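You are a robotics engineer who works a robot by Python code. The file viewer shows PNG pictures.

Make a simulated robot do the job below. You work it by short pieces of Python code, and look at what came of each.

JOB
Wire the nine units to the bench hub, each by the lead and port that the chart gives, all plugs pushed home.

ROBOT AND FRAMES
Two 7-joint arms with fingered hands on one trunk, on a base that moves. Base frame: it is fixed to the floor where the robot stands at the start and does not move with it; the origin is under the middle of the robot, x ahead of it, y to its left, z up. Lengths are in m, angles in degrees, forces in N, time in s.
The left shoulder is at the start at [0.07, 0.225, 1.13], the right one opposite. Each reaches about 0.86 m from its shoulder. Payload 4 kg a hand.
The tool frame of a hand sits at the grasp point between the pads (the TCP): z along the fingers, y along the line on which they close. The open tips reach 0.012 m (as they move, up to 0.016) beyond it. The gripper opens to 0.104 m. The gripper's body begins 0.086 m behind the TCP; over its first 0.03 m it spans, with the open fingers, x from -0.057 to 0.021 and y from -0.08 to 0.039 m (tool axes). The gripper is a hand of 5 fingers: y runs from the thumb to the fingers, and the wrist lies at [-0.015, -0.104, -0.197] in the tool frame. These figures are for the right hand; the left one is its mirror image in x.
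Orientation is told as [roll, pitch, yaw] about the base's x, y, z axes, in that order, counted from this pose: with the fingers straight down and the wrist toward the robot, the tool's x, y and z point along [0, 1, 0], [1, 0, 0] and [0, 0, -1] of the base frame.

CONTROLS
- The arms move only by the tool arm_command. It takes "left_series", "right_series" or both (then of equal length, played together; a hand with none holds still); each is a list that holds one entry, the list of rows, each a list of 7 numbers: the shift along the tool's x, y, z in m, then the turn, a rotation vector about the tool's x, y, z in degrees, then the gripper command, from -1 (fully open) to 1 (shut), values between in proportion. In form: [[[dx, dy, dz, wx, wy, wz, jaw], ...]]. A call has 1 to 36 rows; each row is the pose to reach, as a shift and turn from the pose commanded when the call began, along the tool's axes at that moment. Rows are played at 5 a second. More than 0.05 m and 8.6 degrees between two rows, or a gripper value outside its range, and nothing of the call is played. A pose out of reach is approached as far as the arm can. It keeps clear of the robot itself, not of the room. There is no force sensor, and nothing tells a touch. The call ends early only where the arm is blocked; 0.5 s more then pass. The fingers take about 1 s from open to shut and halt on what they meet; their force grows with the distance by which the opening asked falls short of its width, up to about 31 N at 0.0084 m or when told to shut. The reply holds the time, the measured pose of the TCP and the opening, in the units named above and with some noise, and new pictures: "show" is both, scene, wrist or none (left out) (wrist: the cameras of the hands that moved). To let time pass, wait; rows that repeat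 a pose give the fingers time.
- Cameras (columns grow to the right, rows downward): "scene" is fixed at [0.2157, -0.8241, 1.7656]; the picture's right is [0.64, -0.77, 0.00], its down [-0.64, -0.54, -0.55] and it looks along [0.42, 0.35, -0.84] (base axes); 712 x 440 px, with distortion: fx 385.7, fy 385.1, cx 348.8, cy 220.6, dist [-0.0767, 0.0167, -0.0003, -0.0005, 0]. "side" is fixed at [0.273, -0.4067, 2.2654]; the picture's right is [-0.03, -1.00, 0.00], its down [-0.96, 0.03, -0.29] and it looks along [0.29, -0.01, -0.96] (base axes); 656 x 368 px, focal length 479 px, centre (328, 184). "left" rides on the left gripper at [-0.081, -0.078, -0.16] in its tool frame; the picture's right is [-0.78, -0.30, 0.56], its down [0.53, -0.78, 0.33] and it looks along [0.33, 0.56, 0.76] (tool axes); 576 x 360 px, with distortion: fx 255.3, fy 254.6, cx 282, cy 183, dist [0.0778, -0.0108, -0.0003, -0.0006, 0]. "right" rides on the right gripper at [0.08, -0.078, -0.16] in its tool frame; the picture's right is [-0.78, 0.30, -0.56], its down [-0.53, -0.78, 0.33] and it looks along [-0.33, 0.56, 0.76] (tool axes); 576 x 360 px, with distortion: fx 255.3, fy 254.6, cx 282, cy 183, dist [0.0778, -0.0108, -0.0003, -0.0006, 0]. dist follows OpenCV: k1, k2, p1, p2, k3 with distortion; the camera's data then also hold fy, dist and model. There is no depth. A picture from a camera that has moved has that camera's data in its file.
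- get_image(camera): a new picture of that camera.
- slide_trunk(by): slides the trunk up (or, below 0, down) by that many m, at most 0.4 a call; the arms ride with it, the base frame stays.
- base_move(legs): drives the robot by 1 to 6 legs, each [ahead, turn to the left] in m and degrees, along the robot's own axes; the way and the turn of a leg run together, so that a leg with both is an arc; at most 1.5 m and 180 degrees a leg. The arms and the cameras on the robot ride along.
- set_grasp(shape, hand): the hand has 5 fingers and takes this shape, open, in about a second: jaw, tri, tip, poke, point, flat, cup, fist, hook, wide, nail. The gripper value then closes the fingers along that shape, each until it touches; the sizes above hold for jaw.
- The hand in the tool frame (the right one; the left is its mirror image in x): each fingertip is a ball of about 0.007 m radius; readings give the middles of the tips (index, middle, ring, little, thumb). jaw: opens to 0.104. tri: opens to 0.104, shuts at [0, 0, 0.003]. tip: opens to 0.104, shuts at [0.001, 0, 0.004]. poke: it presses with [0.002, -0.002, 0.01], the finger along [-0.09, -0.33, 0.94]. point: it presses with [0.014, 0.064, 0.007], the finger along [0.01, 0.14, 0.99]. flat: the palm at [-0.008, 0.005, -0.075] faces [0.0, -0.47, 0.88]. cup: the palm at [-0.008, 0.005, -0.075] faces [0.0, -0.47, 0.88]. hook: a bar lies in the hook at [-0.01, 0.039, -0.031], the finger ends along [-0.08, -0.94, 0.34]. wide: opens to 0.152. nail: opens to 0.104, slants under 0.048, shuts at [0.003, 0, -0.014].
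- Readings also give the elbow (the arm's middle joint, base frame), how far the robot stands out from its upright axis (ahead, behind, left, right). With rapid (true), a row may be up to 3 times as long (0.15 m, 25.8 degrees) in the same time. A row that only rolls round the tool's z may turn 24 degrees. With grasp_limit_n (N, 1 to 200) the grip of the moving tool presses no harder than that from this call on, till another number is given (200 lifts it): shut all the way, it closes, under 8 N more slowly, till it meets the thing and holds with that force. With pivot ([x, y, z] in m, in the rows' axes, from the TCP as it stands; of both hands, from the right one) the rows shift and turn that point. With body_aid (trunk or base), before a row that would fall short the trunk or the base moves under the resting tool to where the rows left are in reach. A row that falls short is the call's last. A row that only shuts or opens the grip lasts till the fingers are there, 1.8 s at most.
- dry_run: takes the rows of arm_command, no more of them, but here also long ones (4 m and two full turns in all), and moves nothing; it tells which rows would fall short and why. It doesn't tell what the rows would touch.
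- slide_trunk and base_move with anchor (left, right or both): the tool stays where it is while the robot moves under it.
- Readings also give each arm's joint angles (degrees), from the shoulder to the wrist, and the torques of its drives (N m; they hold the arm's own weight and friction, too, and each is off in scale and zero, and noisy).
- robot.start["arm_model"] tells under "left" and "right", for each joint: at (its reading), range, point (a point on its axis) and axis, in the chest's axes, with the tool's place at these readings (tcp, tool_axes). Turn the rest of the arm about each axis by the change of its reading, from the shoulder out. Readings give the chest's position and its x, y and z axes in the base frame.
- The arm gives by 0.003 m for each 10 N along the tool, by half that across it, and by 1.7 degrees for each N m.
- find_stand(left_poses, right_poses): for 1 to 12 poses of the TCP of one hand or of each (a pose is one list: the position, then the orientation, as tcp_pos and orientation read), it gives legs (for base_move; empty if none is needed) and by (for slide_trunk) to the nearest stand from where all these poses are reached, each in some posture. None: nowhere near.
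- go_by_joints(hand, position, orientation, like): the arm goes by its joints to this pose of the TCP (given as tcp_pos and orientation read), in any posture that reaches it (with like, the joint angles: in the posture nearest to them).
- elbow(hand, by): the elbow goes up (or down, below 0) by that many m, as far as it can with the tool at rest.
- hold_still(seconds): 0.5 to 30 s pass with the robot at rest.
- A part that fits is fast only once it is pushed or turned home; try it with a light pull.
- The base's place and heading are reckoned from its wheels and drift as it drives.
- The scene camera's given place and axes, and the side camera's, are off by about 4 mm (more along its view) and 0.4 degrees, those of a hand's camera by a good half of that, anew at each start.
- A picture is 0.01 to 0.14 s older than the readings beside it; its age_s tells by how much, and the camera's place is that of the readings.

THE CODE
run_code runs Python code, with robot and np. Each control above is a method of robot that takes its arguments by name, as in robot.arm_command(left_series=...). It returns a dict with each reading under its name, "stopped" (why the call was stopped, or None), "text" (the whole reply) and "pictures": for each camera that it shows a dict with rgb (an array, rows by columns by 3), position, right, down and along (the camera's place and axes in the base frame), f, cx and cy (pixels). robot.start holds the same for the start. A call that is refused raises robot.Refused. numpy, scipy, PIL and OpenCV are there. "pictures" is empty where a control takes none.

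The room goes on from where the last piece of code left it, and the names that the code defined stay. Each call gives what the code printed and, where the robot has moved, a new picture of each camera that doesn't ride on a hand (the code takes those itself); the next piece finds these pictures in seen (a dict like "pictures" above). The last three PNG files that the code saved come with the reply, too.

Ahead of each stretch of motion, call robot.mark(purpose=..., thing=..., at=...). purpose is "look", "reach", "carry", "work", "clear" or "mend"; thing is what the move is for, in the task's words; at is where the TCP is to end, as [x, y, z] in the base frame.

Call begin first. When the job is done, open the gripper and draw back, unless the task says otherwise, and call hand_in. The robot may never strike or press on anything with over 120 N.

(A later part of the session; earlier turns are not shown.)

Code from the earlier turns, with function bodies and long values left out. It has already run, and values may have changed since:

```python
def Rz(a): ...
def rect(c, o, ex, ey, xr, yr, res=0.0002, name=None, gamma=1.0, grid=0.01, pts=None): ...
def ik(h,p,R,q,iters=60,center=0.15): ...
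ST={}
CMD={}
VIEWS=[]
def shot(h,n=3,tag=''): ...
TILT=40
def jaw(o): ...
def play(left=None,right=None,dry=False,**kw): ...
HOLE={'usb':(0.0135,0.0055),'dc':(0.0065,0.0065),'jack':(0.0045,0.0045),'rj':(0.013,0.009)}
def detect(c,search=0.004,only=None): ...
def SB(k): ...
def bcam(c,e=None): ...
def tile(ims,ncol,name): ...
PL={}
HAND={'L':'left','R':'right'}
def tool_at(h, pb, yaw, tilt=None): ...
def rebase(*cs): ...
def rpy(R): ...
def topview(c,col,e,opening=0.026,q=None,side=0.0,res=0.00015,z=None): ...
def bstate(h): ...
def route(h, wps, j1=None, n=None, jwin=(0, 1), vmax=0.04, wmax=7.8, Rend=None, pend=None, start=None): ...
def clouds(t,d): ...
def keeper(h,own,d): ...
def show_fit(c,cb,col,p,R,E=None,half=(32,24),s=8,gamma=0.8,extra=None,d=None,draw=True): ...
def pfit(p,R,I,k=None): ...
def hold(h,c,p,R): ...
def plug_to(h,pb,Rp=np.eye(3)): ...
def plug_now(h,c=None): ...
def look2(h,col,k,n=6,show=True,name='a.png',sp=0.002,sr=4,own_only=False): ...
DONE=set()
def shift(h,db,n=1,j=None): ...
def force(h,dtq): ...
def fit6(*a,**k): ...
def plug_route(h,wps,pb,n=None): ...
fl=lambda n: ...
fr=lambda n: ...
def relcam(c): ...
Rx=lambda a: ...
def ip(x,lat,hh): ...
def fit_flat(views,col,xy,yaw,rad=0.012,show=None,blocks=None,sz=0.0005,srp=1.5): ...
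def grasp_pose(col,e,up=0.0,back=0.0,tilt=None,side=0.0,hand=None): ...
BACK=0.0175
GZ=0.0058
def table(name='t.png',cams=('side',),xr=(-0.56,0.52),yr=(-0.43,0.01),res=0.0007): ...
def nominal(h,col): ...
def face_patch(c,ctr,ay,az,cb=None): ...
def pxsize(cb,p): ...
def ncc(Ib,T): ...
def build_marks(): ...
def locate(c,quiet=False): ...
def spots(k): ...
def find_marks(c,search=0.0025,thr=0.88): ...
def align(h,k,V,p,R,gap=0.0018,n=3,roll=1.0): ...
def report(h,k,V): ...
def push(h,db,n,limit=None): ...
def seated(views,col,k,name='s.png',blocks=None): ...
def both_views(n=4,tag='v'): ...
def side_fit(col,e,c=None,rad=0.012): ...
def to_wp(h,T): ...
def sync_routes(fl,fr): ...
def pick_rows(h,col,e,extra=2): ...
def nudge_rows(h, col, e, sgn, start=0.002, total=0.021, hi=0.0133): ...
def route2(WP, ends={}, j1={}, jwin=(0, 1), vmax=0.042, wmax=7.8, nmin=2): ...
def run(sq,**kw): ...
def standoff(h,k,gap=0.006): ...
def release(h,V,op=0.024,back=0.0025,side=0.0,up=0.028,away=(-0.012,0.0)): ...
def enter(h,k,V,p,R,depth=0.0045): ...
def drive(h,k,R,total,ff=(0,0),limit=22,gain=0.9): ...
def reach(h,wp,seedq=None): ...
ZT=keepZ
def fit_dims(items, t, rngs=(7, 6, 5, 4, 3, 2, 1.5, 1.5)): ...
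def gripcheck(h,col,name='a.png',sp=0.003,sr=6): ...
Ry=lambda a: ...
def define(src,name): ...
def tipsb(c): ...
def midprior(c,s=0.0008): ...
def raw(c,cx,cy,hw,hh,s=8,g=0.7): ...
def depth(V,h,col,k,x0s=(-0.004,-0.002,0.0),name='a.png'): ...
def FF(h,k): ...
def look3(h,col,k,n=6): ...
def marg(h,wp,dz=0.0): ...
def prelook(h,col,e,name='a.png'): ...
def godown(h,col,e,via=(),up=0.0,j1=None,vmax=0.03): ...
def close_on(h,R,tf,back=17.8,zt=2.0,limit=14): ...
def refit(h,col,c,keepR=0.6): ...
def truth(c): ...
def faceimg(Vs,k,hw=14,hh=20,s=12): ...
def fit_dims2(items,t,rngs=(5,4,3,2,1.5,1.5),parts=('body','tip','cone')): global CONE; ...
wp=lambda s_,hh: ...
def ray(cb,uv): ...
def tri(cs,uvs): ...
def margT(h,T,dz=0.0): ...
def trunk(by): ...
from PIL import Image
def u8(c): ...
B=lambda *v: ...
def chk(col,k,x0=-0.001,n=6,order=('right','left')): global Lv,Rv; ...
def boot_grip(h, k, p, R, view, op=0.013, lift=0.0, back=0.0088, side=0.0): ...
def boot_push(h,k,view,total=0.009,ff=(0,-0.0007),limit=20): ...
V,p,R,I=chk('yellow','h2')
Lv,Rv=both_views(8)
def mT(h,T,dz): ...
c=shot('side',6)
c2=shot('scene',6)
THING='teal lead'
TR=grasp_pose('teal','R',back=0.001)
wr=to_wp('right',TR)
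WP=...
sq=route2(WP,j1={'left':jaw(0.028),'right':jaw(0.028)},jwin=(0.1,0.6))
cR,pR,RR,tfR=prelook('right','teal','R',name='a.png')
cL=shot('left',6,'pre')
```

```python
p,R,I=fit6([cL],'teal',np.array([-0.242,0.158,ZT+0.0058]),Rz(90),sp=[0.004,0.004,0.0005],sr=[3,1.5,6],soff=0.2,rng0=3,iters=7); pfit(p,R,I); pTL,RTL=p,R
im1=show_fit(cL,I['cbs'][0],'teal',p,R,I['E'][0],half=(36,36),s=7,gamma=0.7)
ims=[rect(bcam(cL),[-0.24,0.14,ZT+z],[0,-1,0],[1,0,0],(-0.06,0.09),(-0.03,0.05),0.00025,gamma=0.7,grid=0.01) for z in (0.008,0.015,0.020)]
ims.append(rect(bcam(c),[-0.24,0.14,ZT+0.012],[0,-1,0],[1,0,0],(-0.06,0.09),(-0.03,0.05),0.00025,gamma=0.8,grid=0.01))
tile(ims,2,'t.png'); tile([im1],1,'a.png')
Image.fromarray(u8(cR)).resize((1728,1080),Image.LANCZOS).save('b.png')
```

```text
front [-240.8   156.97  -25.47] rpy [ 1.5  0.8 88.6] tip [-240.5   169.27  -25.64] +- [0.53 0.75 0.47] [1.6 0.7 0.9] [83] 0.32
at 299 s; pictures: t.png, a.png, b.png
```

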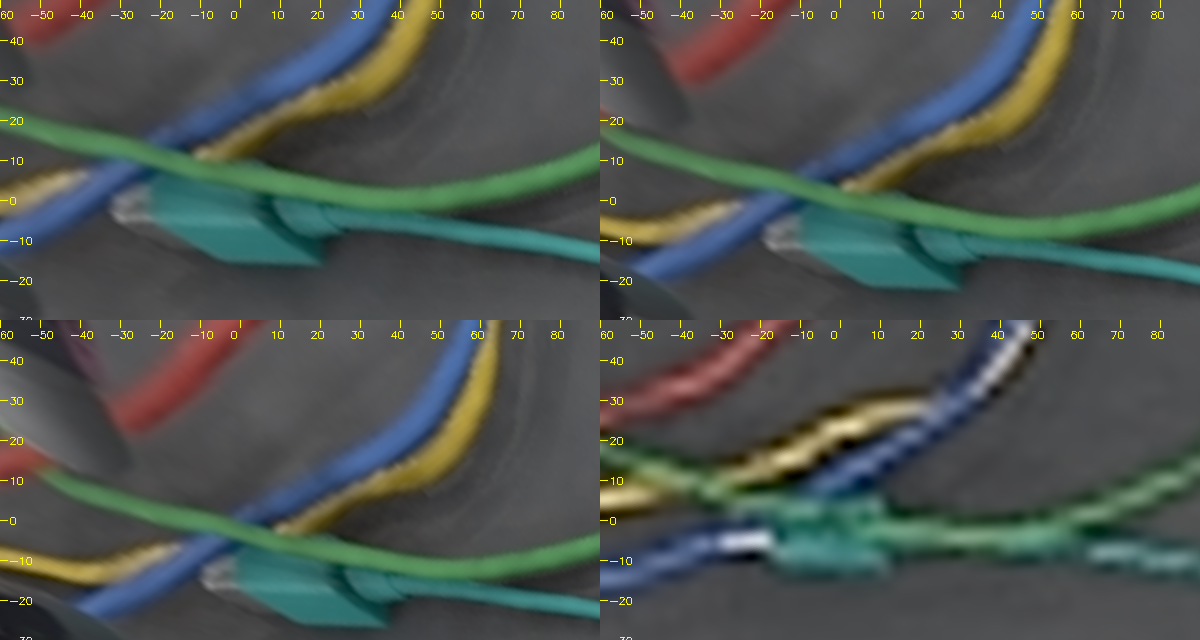

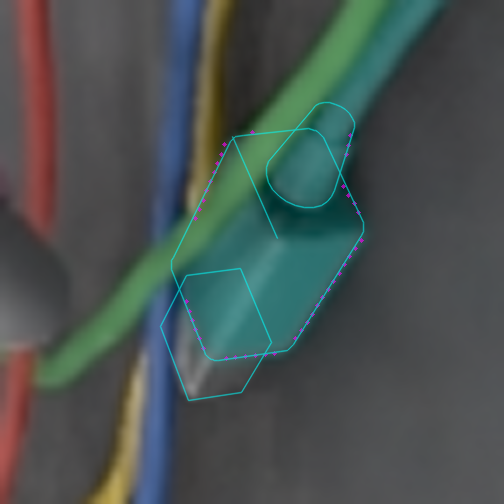

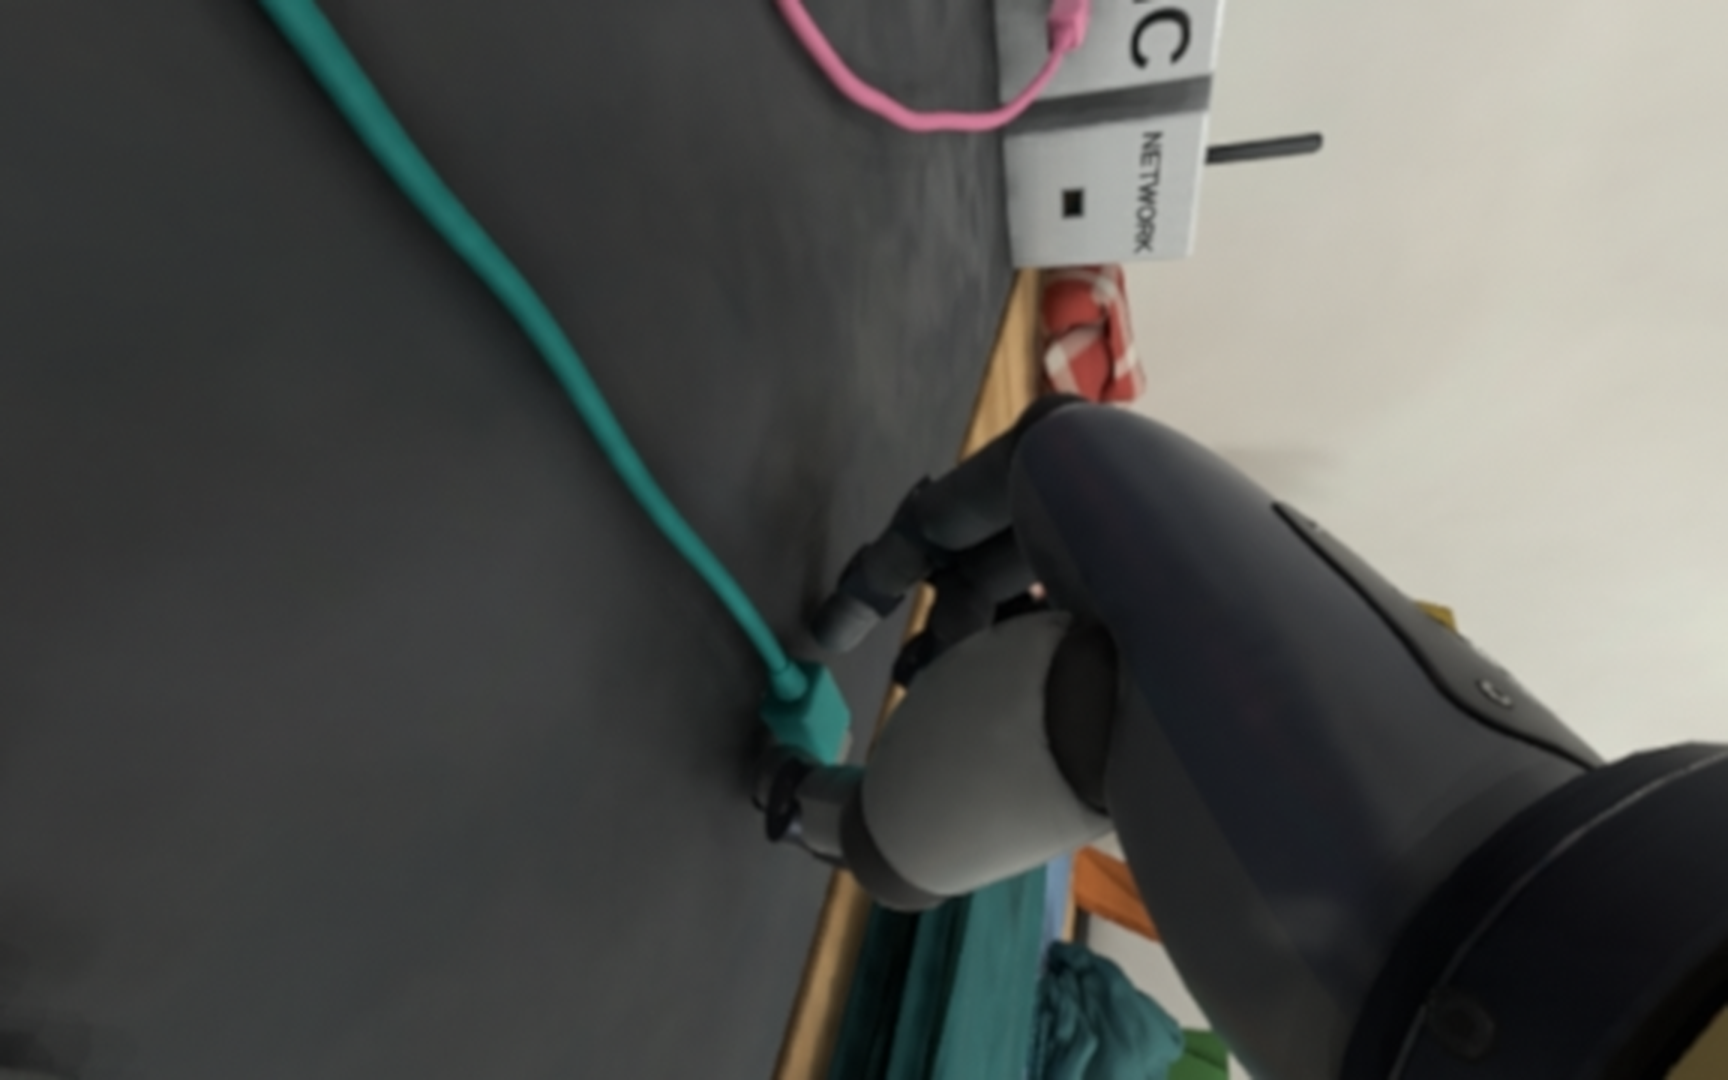

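```python
ims=[rect(bcam(c),[0,0,ZT+0.0],[0,-1,0],[1,0,0],(0.45,0.75),(-0.5,-0.1),0.0007,gamma=0.8,grid=0.05),
     rect(bcam(cR),[0,-0.60,0],[-1,0,0],[0,0,1],(0.1,0.45),(-0.06,0.08),0.0005,gamma=0.7,grid=0.02)]
tile(ims,2,'t.png')
for wp in [(-0.30,-0.54,0.03,-90),(-0.32,-0.59,0.055,-92),(-0.33,-0.63,0.06,-94)]: print(wp,mT('right',tool_at('right',wp[:3],wp[3]),0))
for wp in [(-0.26,0.0,-0.025,84),(-0.26,-0.02,-0.025,84),(-0.255,0.02,-0.025,86)]: print(wp,mT('left',tool_at('left',wp[:3],wp[3]),0))
```

```text
(-0.3, -0.54, 0.03, -90) 10
(-0.32, -0.59, 0.055, -92) 13
(-0.33, -0.63, 0.06, -94) 18
(-0.26, 0.0, -0.025, 84) 13
(-0.26, -0.02, -0.025, 84) 12
(-0.255, 0.02, -0.025, 86) 13
at 299 s; pictures: t.png
```

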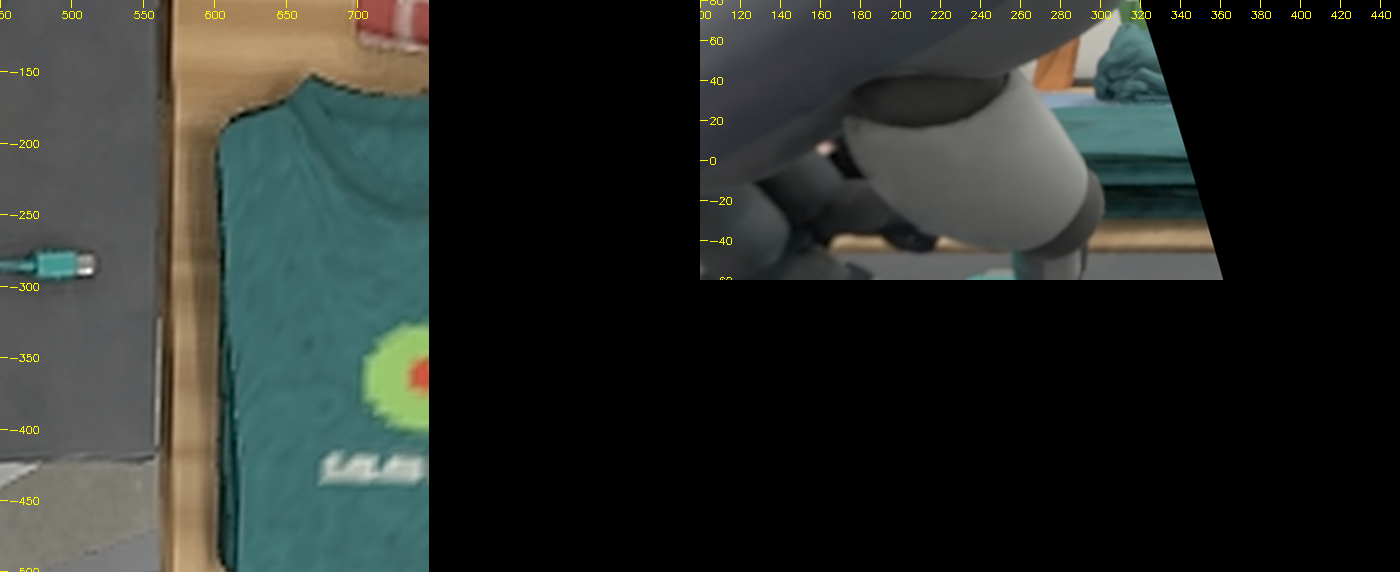

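```python
PL['teal','R']=np.array([pR[0],pR[1],rpy(RR)[2]])
robot.mark(purpose='reach',thing=THING,at=CMD['right'][0].tolist())
close_on('right',RR,tfR,back=18.5,zt=2.0)
cR=shot('right',4,'grip'); detect(cR,0.003); [cR['obs'].pop(k,None) for k in DONE]; locate(cR)
nominal('right','teal'); refit('right','teal',cR); print(np.linalg.norm(tipsb(cR)[0]-tipsb(cR)[1]))
p,R=plug_now('right',cR); tile([show_fit(cR,bcam(cR),'teal',p,R,half=(30,30),s=7,gamma=0.7)],1,'a.png')
```

```text
right t 300.0 p [ 0.5743 -0.8684  0.8116] err mm [-0.39 -1.5   3.19] deg [-0.23 -0.27  0.11] open 0.0191 idx [ 1.3 13.7  4. ] thb [ -0.2 -11.6   1.4] q [54, 85, -86, 133, 10, -80, 54]
right e [ 0.2  0.1  0.  -0.3 -0.3  0.5] sockets ['net'] marks ['mic', 'net'] 14 rms px 0.08
right rel [-1.9  0.7  0.3] front [-285.36 -499.26  -25.2 ] rpy [ -1.7   0.5 -89.6] tip [-285.27 -511.56  -25.31] +- [0.89 1.49 0.68] [3.3 0.9 1.2] [28] 0.28
   tips [[-19.1, 13.2, 0.7], [-19.8, -12.2, 2.8]]
0.025477441001796056
at 300 s; pictures: scene, side, a.png
```

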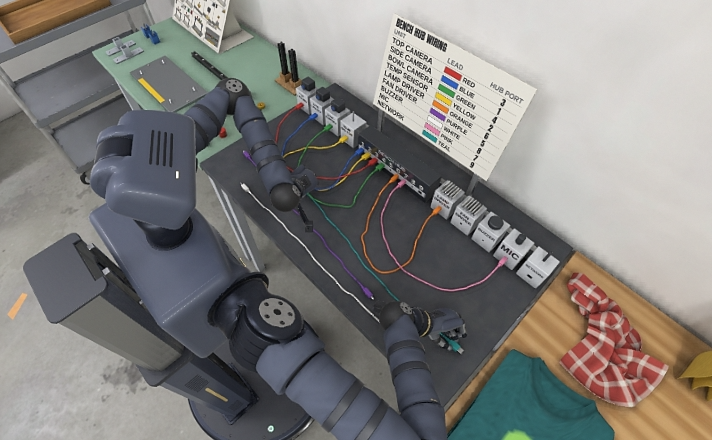

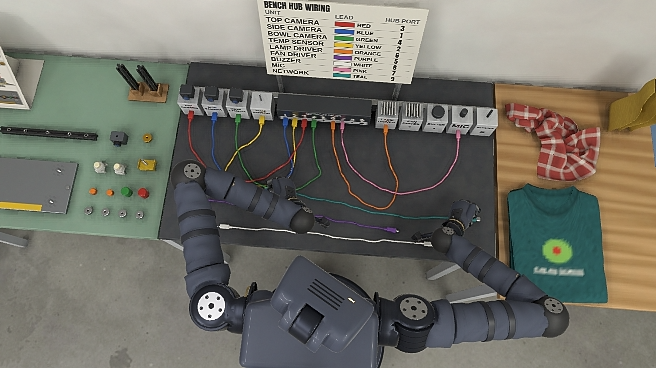

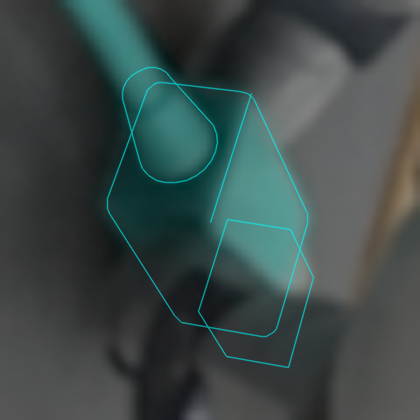

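```python
print(np.round(bstate('right'),4))
WP={'right':[(-0.292,-0.488,0.01,-90),(-0.312,-0.55,0.045,-92),(-0.325,-0.615,0.05,-93)],
    'left':[(-0.264,0.13,0.022,88),(-0.262,0.075,0.026,87),(-0.26,0.012,0.016,85)]}
sq=route2(WP,vmax=0.018)
robot.mark(purpose='carry',thing=THING,at=sq['right'][-1][0].tolist())
print(len(sq['left'])); print(run(sq))
def lookat(h,n=6):
    c=shot(h,n,'pre'); detect(c,0.003); [c['obs'].pop(k,None) for k in DONE]; locate(c); return c
cL=lookat('left')
Image.fromarray(u8(cL)).resize((1440,900),Image.LANCZOS).save('b.png'); table();
```

```text
[ -0.2871  -0.4807  -0.0256 -90.      40.    ]
12
DRY 12 every row is in reach
left fingertips at the last pose, as now bent (base frame): [[0.68, -0.385, 0.844], [0.65, -0.406, 0.89], [0.649, -0.397, 0.906], [0.647, -0.393, 0.917], [0.638, -0.377, 0.845]]
right fingertips at the last pose, as now bent (base frame): [[0.535, -1.0, 0.882], [0.523, -0.967, 0.932], [0.519, -0.975, 0.949], [0.517, -0.98, 0.96], [0.51, -0.996, 0.884]]
left t 302.9 p [ 0.6592 -0.3837  0.8482] err mm [-0.35  0.32 -1.79] deg [ 0.08 -0.12  0.01] open 0.0275 idx [-0.5 21.1  3.8] thb [ -0.1 -21.9   3.1] q [96, -1, -116, 111, 60, -109, 95]
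right t 302.9 p [ 0.5225 -0.9977  0.8851] err mm [ 1.28 -1.88  1.11] deg [0.03 0.2  0.31] open 0.0139 idx [ 0.6 12.4  4.3] thb [ -0.8 -12.2   3.2] q [58, 110, -81, 128, 26, -55, 40]
True
left e [ 0.3  0.9 -0.6 -0.9  0.9  1.6] sockets ['h5'] marks ['h1', 'h3', 'h4', 'h5', 'h6'] 13 rms px 0.16
at 303 s; pictures: scene, side, b.png, t.png
```

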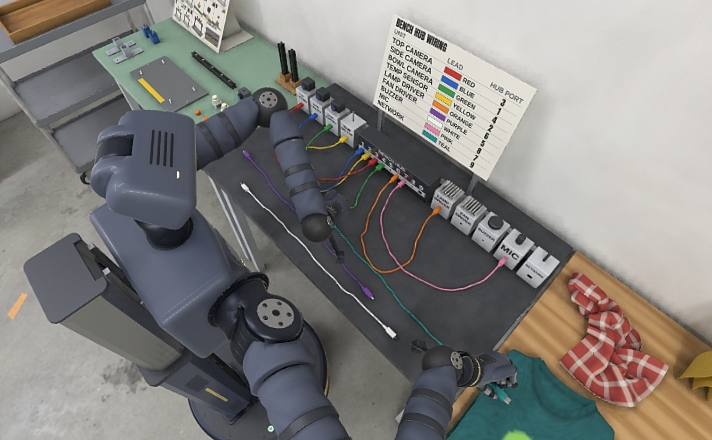

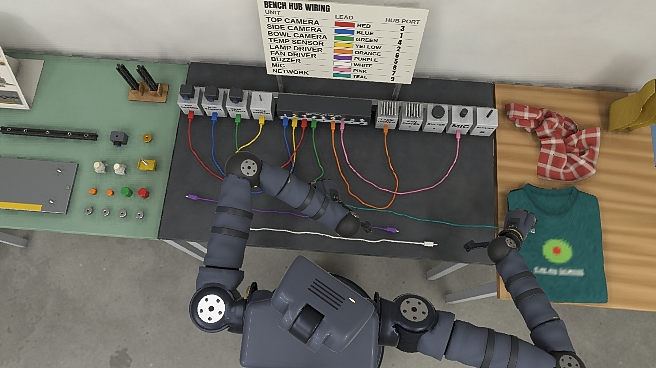

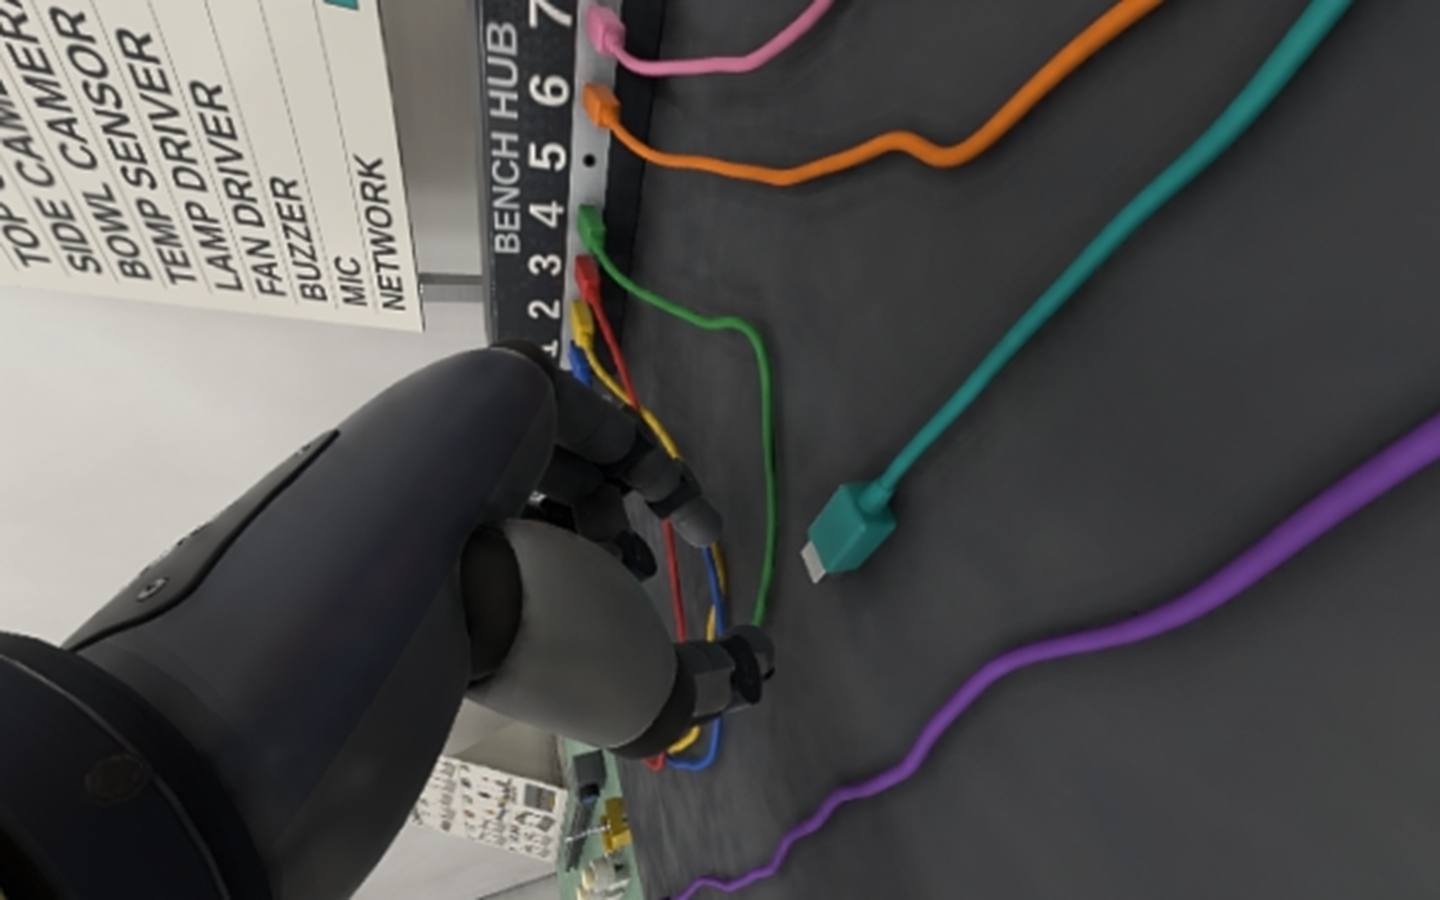

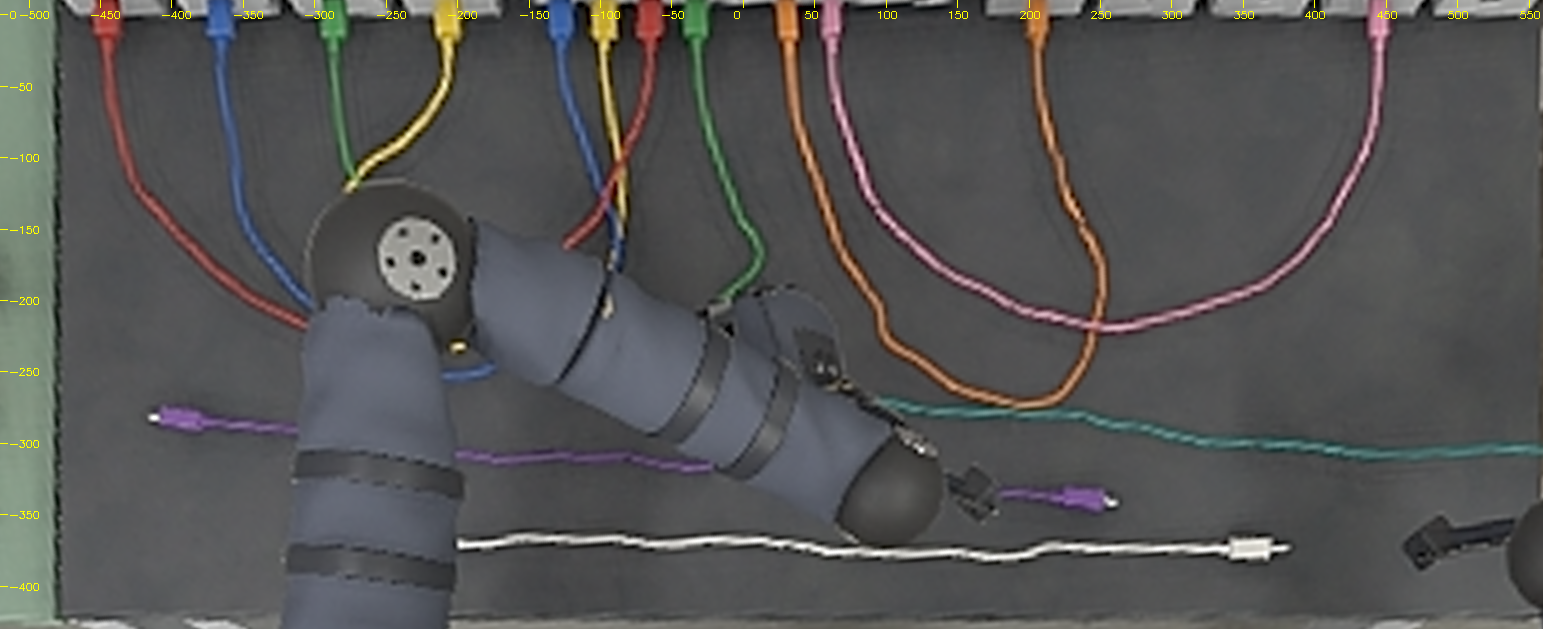

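```python
cb=bcam(cL); d=ray(cb,np.array([[828/2.5,552/2.5]]))[0]; g=cb['position']+d*((ZT+0.006-cb['position'][2])/d[2]); print(g)
p,R,I=fit6([cL],'teal',np.array([g[0],g[1],ZT+0.0058]),Rz(85),sp=[0.005,0.005,0.0005],sr=[3,1.5,8],soff=0.2,rng0=4,iters=8); pfit(p,R,I)
PL['teal','L']=np.array([p[0],p[1],rpy(R)[2]])
tile([show_fit(cL,I['cbs'][0],'teal',p,R,I['E'][0],half=(36,36),s=7,gamma=0.7),topview(cL,'teal','L',opening=0.028)],2,'c.png')
```

```text
[-0.257   0.0099 -0.025 ]
front [-256.92    8.51  -25.44] rpy [-0.1  0.6 82.7] tip [-255.36   20.72  -25.56] +- [0.3  0.49 0.33] [1.1 0.5 0.4] [124] 0.26
at 303 s; pictures: c.png
```

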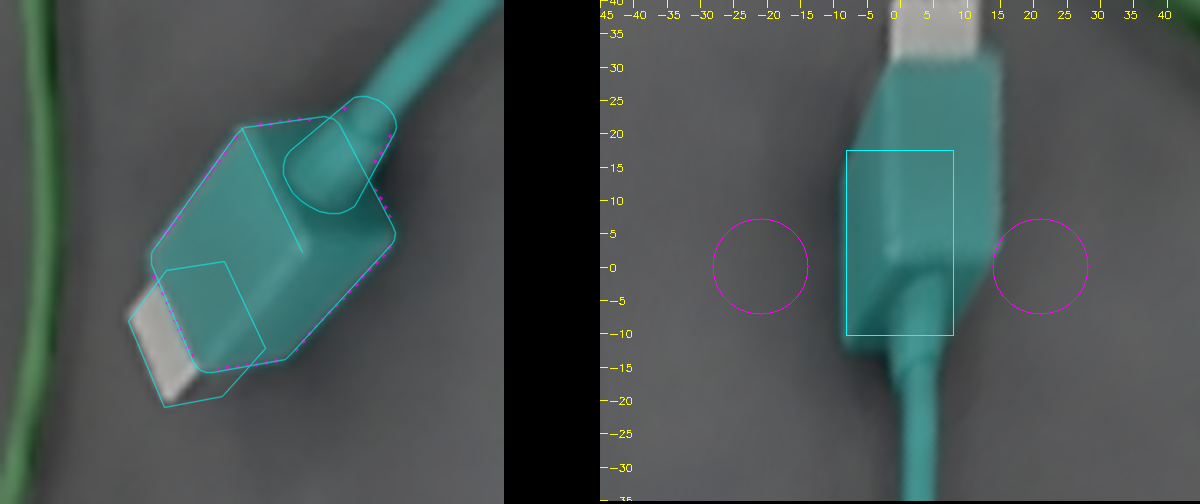

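```python
rebase(cL)
T=grasp_pose('teal','L',back=0.0015); w=to_wp('left',T)
sq=route('left',[(w[0],w[1],w[2]+0.018,w[3],w[4]),w],vmax=0.02)
robot.mark(purpose='reach',thing=THING,at=T[0].tolist())
run({'left':sq})
cL,pL,RL,tfL=prelook('left','teal','L')
```

```text
DRY 3 every row is in reach
left fingertips at the last pose, as now bent (base frame): [[0.678, -0.408, 0.806], [0.648, -0.427, 0.852], [0.647, -0.419, 0.867], [0.646, -0.414, 0.879], [0.636, -0.398, 0.807]]
left t 304.0 p [ 0.6559 -0.4069  0.8102] err mm [-1.6  -0.61  1.41] deg [ 0.19 -0.05 -0.19] open 0.0278 idx [-0.5 21.1  3.8] thb [  1.2 -20.7   2.8] q [84, -2, -112, 106, 47, -114, 88]
left e [ 0.6  0.5 -1.1 -1.6  1.8  0. ] sockets ['h5'] marks ['h3', 'h4', 'h5', 'h6'] 12 rms px 0.14
front [-256.46    9.34  -25.27] rpy [ 0.4  0.4 83.3] tip [-255.02   21.55  -25.36] +- [0.97 1.08 0.5 ] [2.5 0.7 1.2] [33] 0.14
hand off [-0.8  0.   2.1] tips in plug frame [[-19.8, -20.5, 1.6], [-18.6, 21.3, 3.1]]
at 304 s; pictures: scene, side, a.png
```

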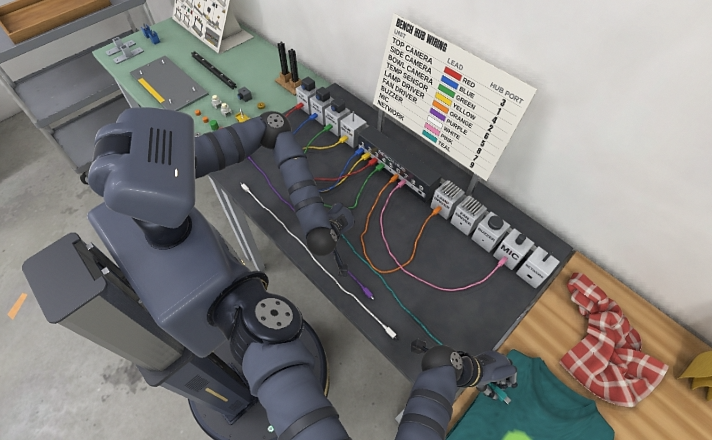

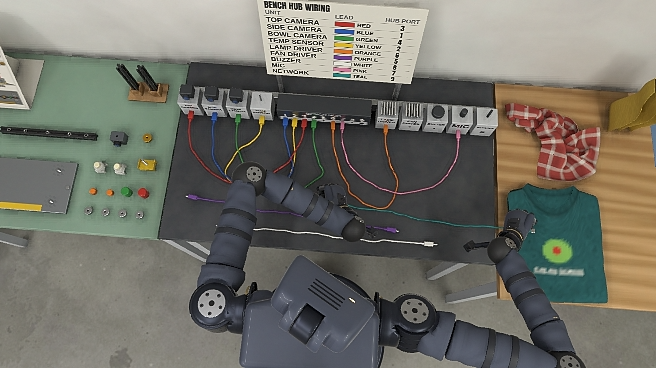

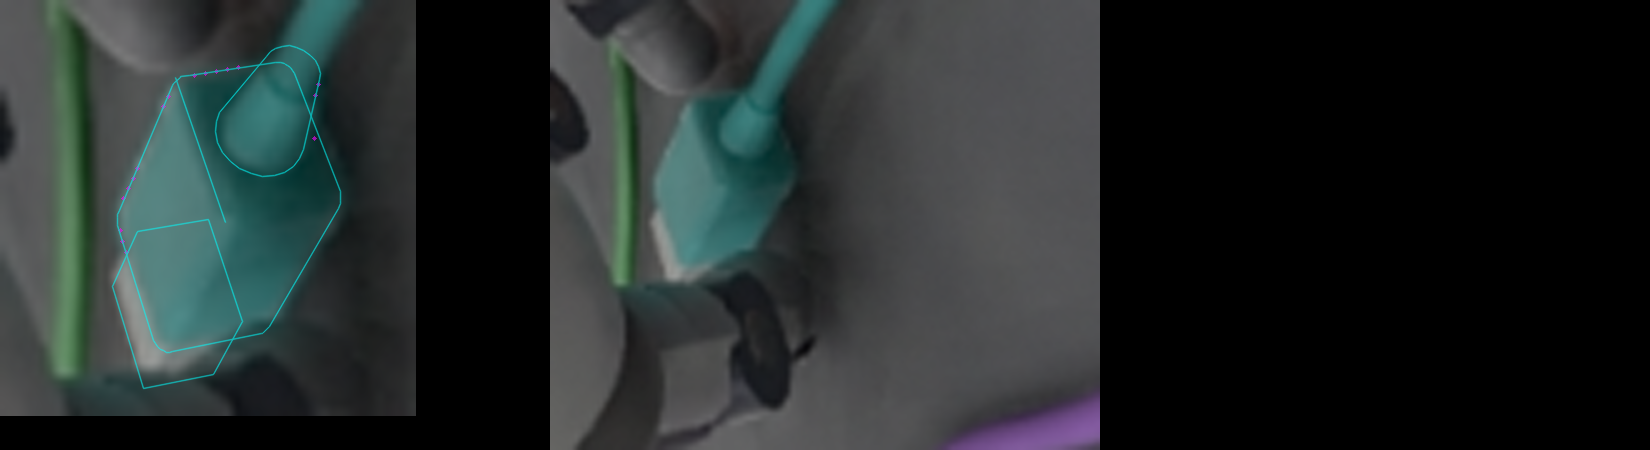

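```python
close_on('left',RL,tfL,back=20,zt=2.0)
cL=lookat('left',4); nominal('left','teal'); refit('left','teal',cL); print(np.linalg.norm(tipsb(cL)[0]-tipsb(cL)[1]))
cR=lookat('right',4); refit('right','teal',cR)
ims=[]
for h,c_ in (('left',cL),('right',cR)):
    p,R=plug_now(h,c_); ims.append(show_fit(c_,bcam(c_),'teal',p,R,half=(30,30),s=7,gamma=0.7))
tile(ims,2,'a.png')
T=standoff('right','net'); print(np.round(to_wp('right',T),4))
WP={'left':[(-0.26,-0.055,0.09,72),(-0.16,-0.19,0.165,40),(-0.10,-0.28,0.075,3),(-0.05,-0.29,0.028,0)],
    'right':[(-0.285,-0.605,0.11,-75),(-0.16,-0.585,0.165,-40),(-0.10,-0.522,0.07,-3)]}
sq=route2(WP,ends={'right':T}); print(len(sq['left'])); play(**sq,dry=True);
```

```text
left t 305.5 p [ 0.6567 -0.4064  0.8123] err mm [-0.98  0.73  3.86] deg [-0.03 -0.51 -0.19] open 0.0196 idx [-1.3 14.2  3.1] thb [  0.5 -11.9   0.9] q [84, -2, -113, 106, 46, -114, 88]
left e [ 0.5  1.2  0.4 -0.6 -0.6  1. ] sockets ['h5'] marks ['h3', 'h4', 'h5', 'h6'] 12 rms px 0.14
left rel [0.3 0.6 1. ] front [-255.4     6.    -24.58] rpy [-0.1  0.5 83.6] tip [-254.02   18.22  -24.67] +- [1.08 1.38 0.66] [2.6 0.9 1.3] [41] 0.26
   tips [[-18.1, -13.2, 0.8], [-17.7, 12.9, 3.4]]
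0.02625433297572037
right e [0. 0. 0. 0. 0. 0.] sockets [] marks [] 0 rms px None
right rel [-0.7 -1.4 -0.2] front [-323.72 -636.68   50.19] rpy [ -2.7  -0.9 -92.8] tip [-324.31 -648.96   50.38] +- [1.15 1.57 0.77] [3.7 1.2 1.8] [27] 0.25
   tips [[-19.3, 12.5, 2.0], [-18.9, -12.1, 2.6]]
[-0.0384 -0.516   0.0025 -0.1103 39.3162]
21
DRY 21 every row is in reach
left fingertips at the last pose, as now bent (base frame): [[0.828, -0.722, 0.858], [0.799, -0.7, 0.912], [0.808, -0.698, 0.927], [0.813, -0.699, 0.937], [0.831, -0.696, 0.861]]
right fingertips at the last pose, as now bent (base frame): [[0.819, -0.92, 0.834], [0.785, -0.933, 0.887], [0.794, -0.938, 0.904], [0.8, -0.939, 0.914], [0.817, -0.946, 0.834]]
at 305 s; pictures: scene, side, a.png
```

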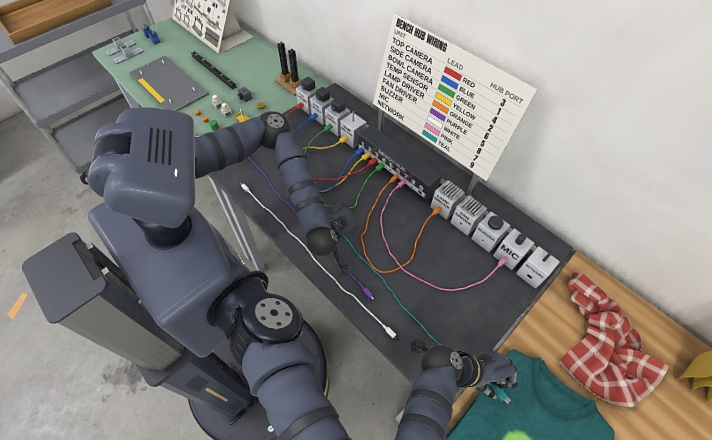

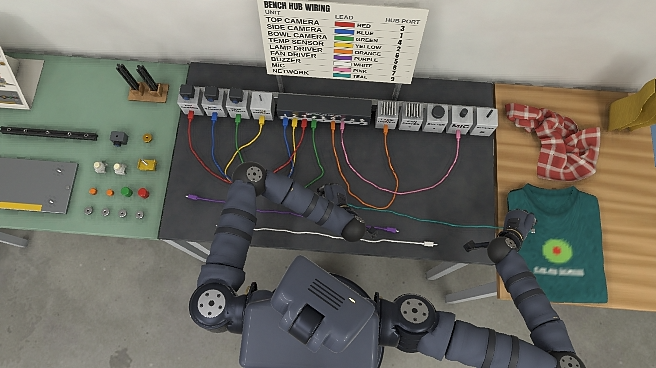

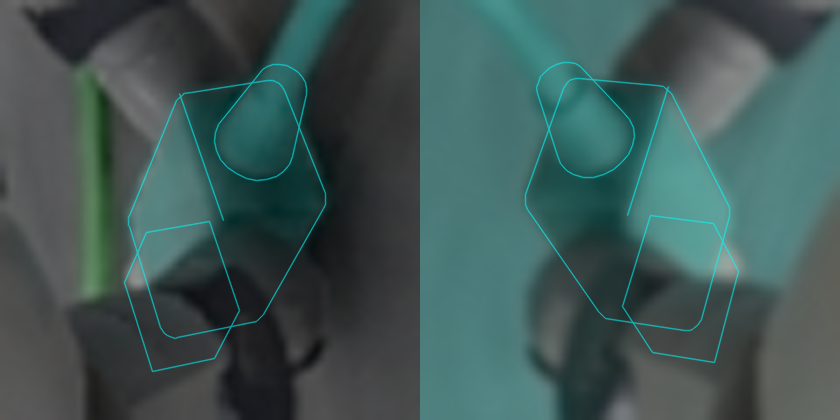

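```python
THING='teal lead into the NETWORK unit'
robot.mark(purpose='carry',thing=THING,at=T[0].tolist())
print(run(sq))
V,p,R,I=look2('right','teal','net',sp=0.003,sr=6)
Image.fromarray(np.vstack([u8(V[0]),u8(V[1])])).resize((1152,1440),Image.LANCZOS).save('b.png')
```

```text
DRY 21 every row is in reach
left fingertips at the last pose, as now bent (base frame): [[0.828, -0.722, 0.858], [0.799, -0.7, 0.912], [0.808, -0.698, 0.927], [0.813, -0.699, 0.937], [0.831, -0.696, 0.861]]
right fingertips at the last pose, as now bent (base frame): [[0.819, -0.92, 0.834], [0.785, -0.933, 0.887], [0.794, -0.938, 0.904], [0.8, -0.939, 0.914], [0.817, -0.946, 0.834]]
left t 310.2 p [ 0.8281 -0.7091  0.8611] err mm [-2.05 -1.37 -0.89] deg [ 0.15  0.38 -0.39] open 0.0145 idx [ 0.5 13.7  3.9] thb [  0.1 -14.4   2.5] q [79, -16, -93, 49, 60, -34, -26]
right t 310.2 p [ 0.8149 -0.9325  0.8367] err mm [-0.2  -0.43  0.19] deg [-0.08  0.15 -0.07] open 0.0126 idx [ 0.6 12.4  4.3] thb [ -0.2 -13.1   2.8] q [59, 56, -52, 44, 123, -70, -132]
True
right e [-1.4  0.8 -0.3 -0.3 -1.9 -2.7] sockets ['h8', 'fan', 'buzz'] marks ['buzz', 'fan', 'lamp'] 18 rms px 0.16
left e [-1.6 -1.2  1.7 -0.8  0.1 -1.1] sockets ['fan'] marks ['fan', 'mic'] 13 rms px 0.07
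front [-19.02  -1.35   0.1 ] rpy [ 2.8 -0.9 -2.3] tip [-6.73 -1.84  0.31] +- [0.25 0.53 0.35] [1.9 0.5 0.8] [49, 36] 0.41
at 310 s; pictures: scene, side, a.png, b.png
```

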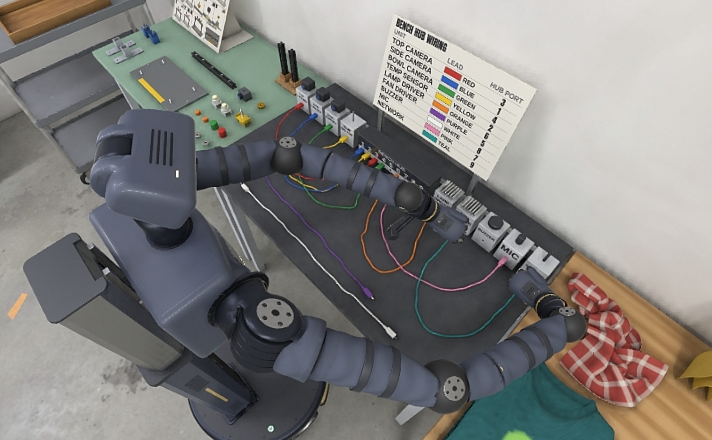

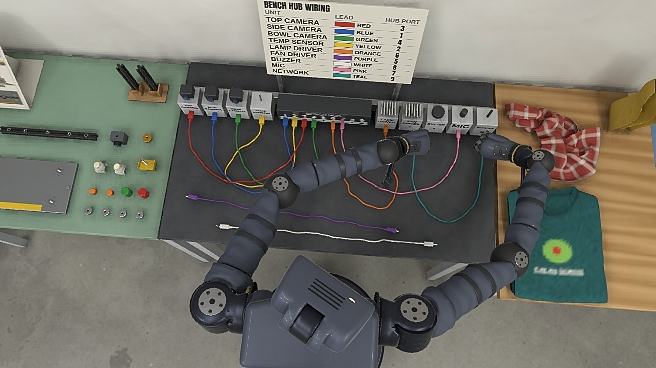

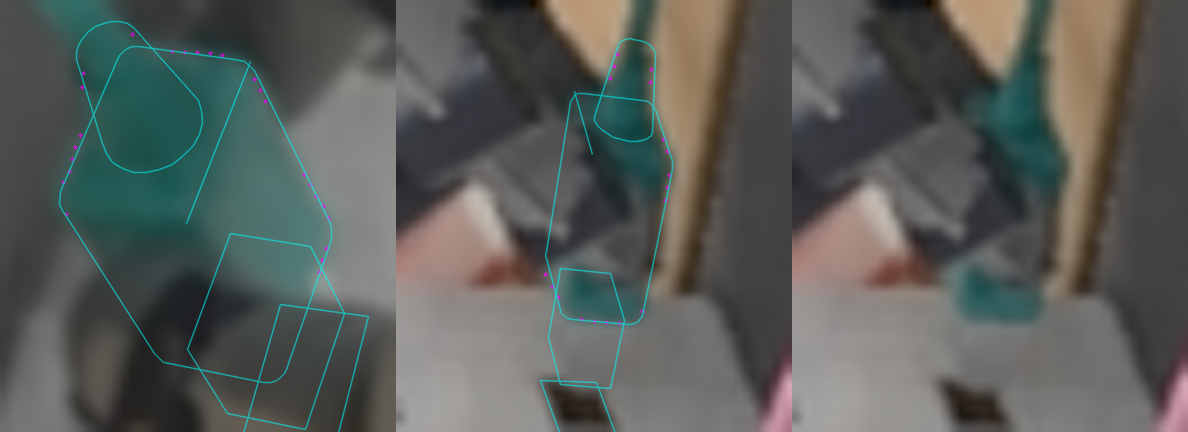

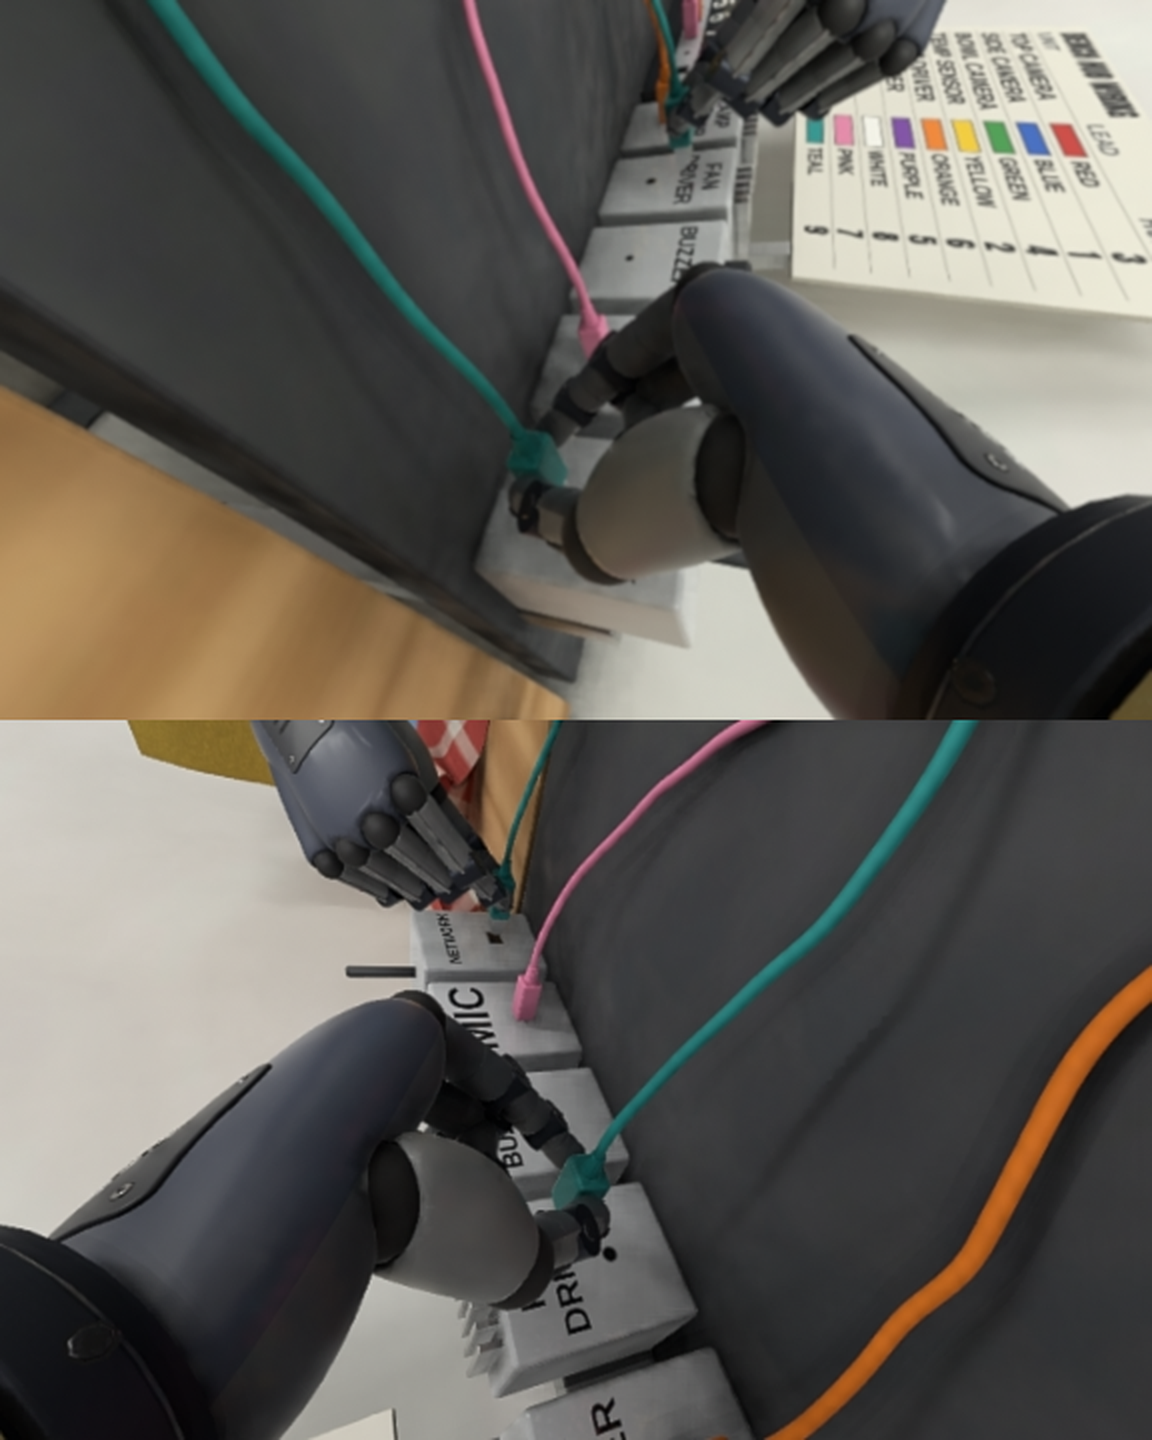

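```python
print(HOLE)
align('right','net',V,p,R,gap=0.0024)
V,p,R,I=look2('right','teal','net',sp=0.002,sr=4,n=8)
```

```text
{'usb': (0.0135, 0.0055), 'dc': (0.0065, 0.0065), 'jack': (0.0045, 0.0045), 'rj': (0.013, 0.009)}
right t 311.5 p [ 0.8209 -0.9322  0.8366] err mm [ 1.33 -0.59 -0.17] deg [-0.07  0.25  0.29] open 0.012 idx [ 0.6 12.4  4.3] thb [ -1.  -13.3   2.7] q [62, 54, -54, 40, 120, -72, -134]
right e [-2.   1.8  0.1  0.1 -1.8 -0.9] sockets ['fan', 'buzz'] marks ['buzz', 'fan', 'lamp'] 17 rms px 0.15
left e [-1.6 -1.2  1.8 -1.   0.1 -1.4] sockets ['fan'] marks ['fan', 'mic'] 12 rms px 0.07
front [-13.78  -0.66  -0.6 ] rpy [-0.4 -0.4  1.2] tip [-1.48 -0.41 -0.52] +- [0.25 0.58 0.39] [1.8 0.6 0.9] [45, 37] 0.44
at 312 s; pictures: scene, side, a.png
```

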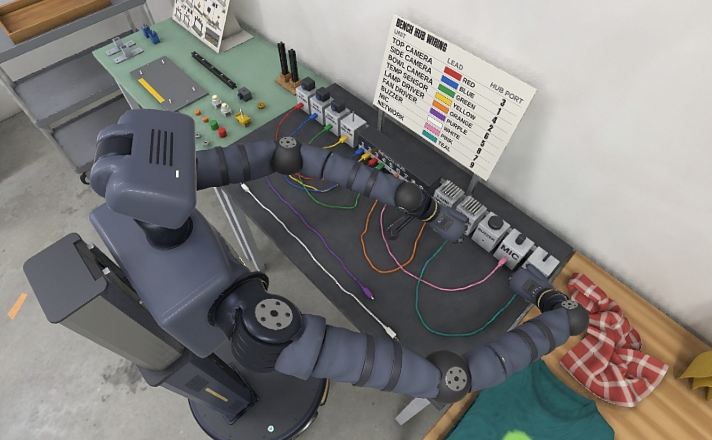

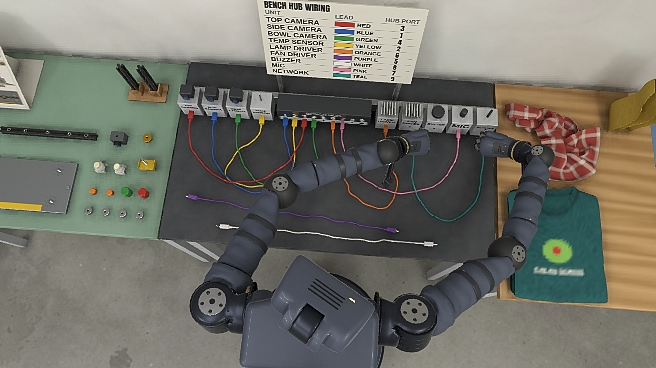

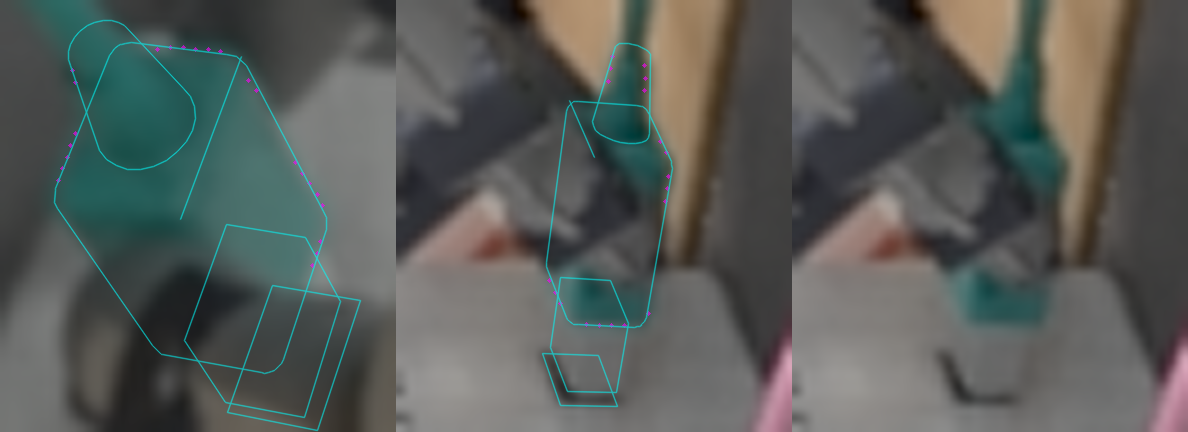

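```python
enter('right','net',V,p,R)
V,p,R,I=look2('right','teal','net',sp=0.002,sr=4,n=8)
print(np.round((tipsb(V[0])-p)@R*1000,1).tolist(), FF('right','net'))
```

```text
right t 312.8 p [ 0.8249 -0.933   0.8382] err mm [-0.24  0.28  1.39] deg [-0.05  0.15  0.04] open 0.0126 idx [ 1.3 12.5  3.1] thb [  0.2 -13.8   2.7] q [63, 52, -54, 38, 119, -73, -134]
tilt [-0.0002, -0.0004, 1.0]
right e [-1.8  0.6 -0.3  0.5 -1.7 -0.1] sockets ['fan', 'buzz'] marks ['buzz', 'fan', 'lamp'] 22 rms px 0.19
left e [-1.6 -1.2  1.8 -1.   0.1 -1.5] sockets ['fan'] marks ['fan', 'mic'] 11 rms px 0.07
front [-10.13  -0.76  -0.03] rpy [-0.6 -0.5  1.9] tip [ 2.17 -0.35  0.07] +- [0.26 0.59 0.41] [1.9 0.6 0.9] [46, 37] 0.43
[[-20.0, 13.6, 2.4], [-19.3, -12.7, 3.1]] (np.float64(0.0023221315712465148), -0.0007)
at 313 s; pictures: scene, side, a.png
```

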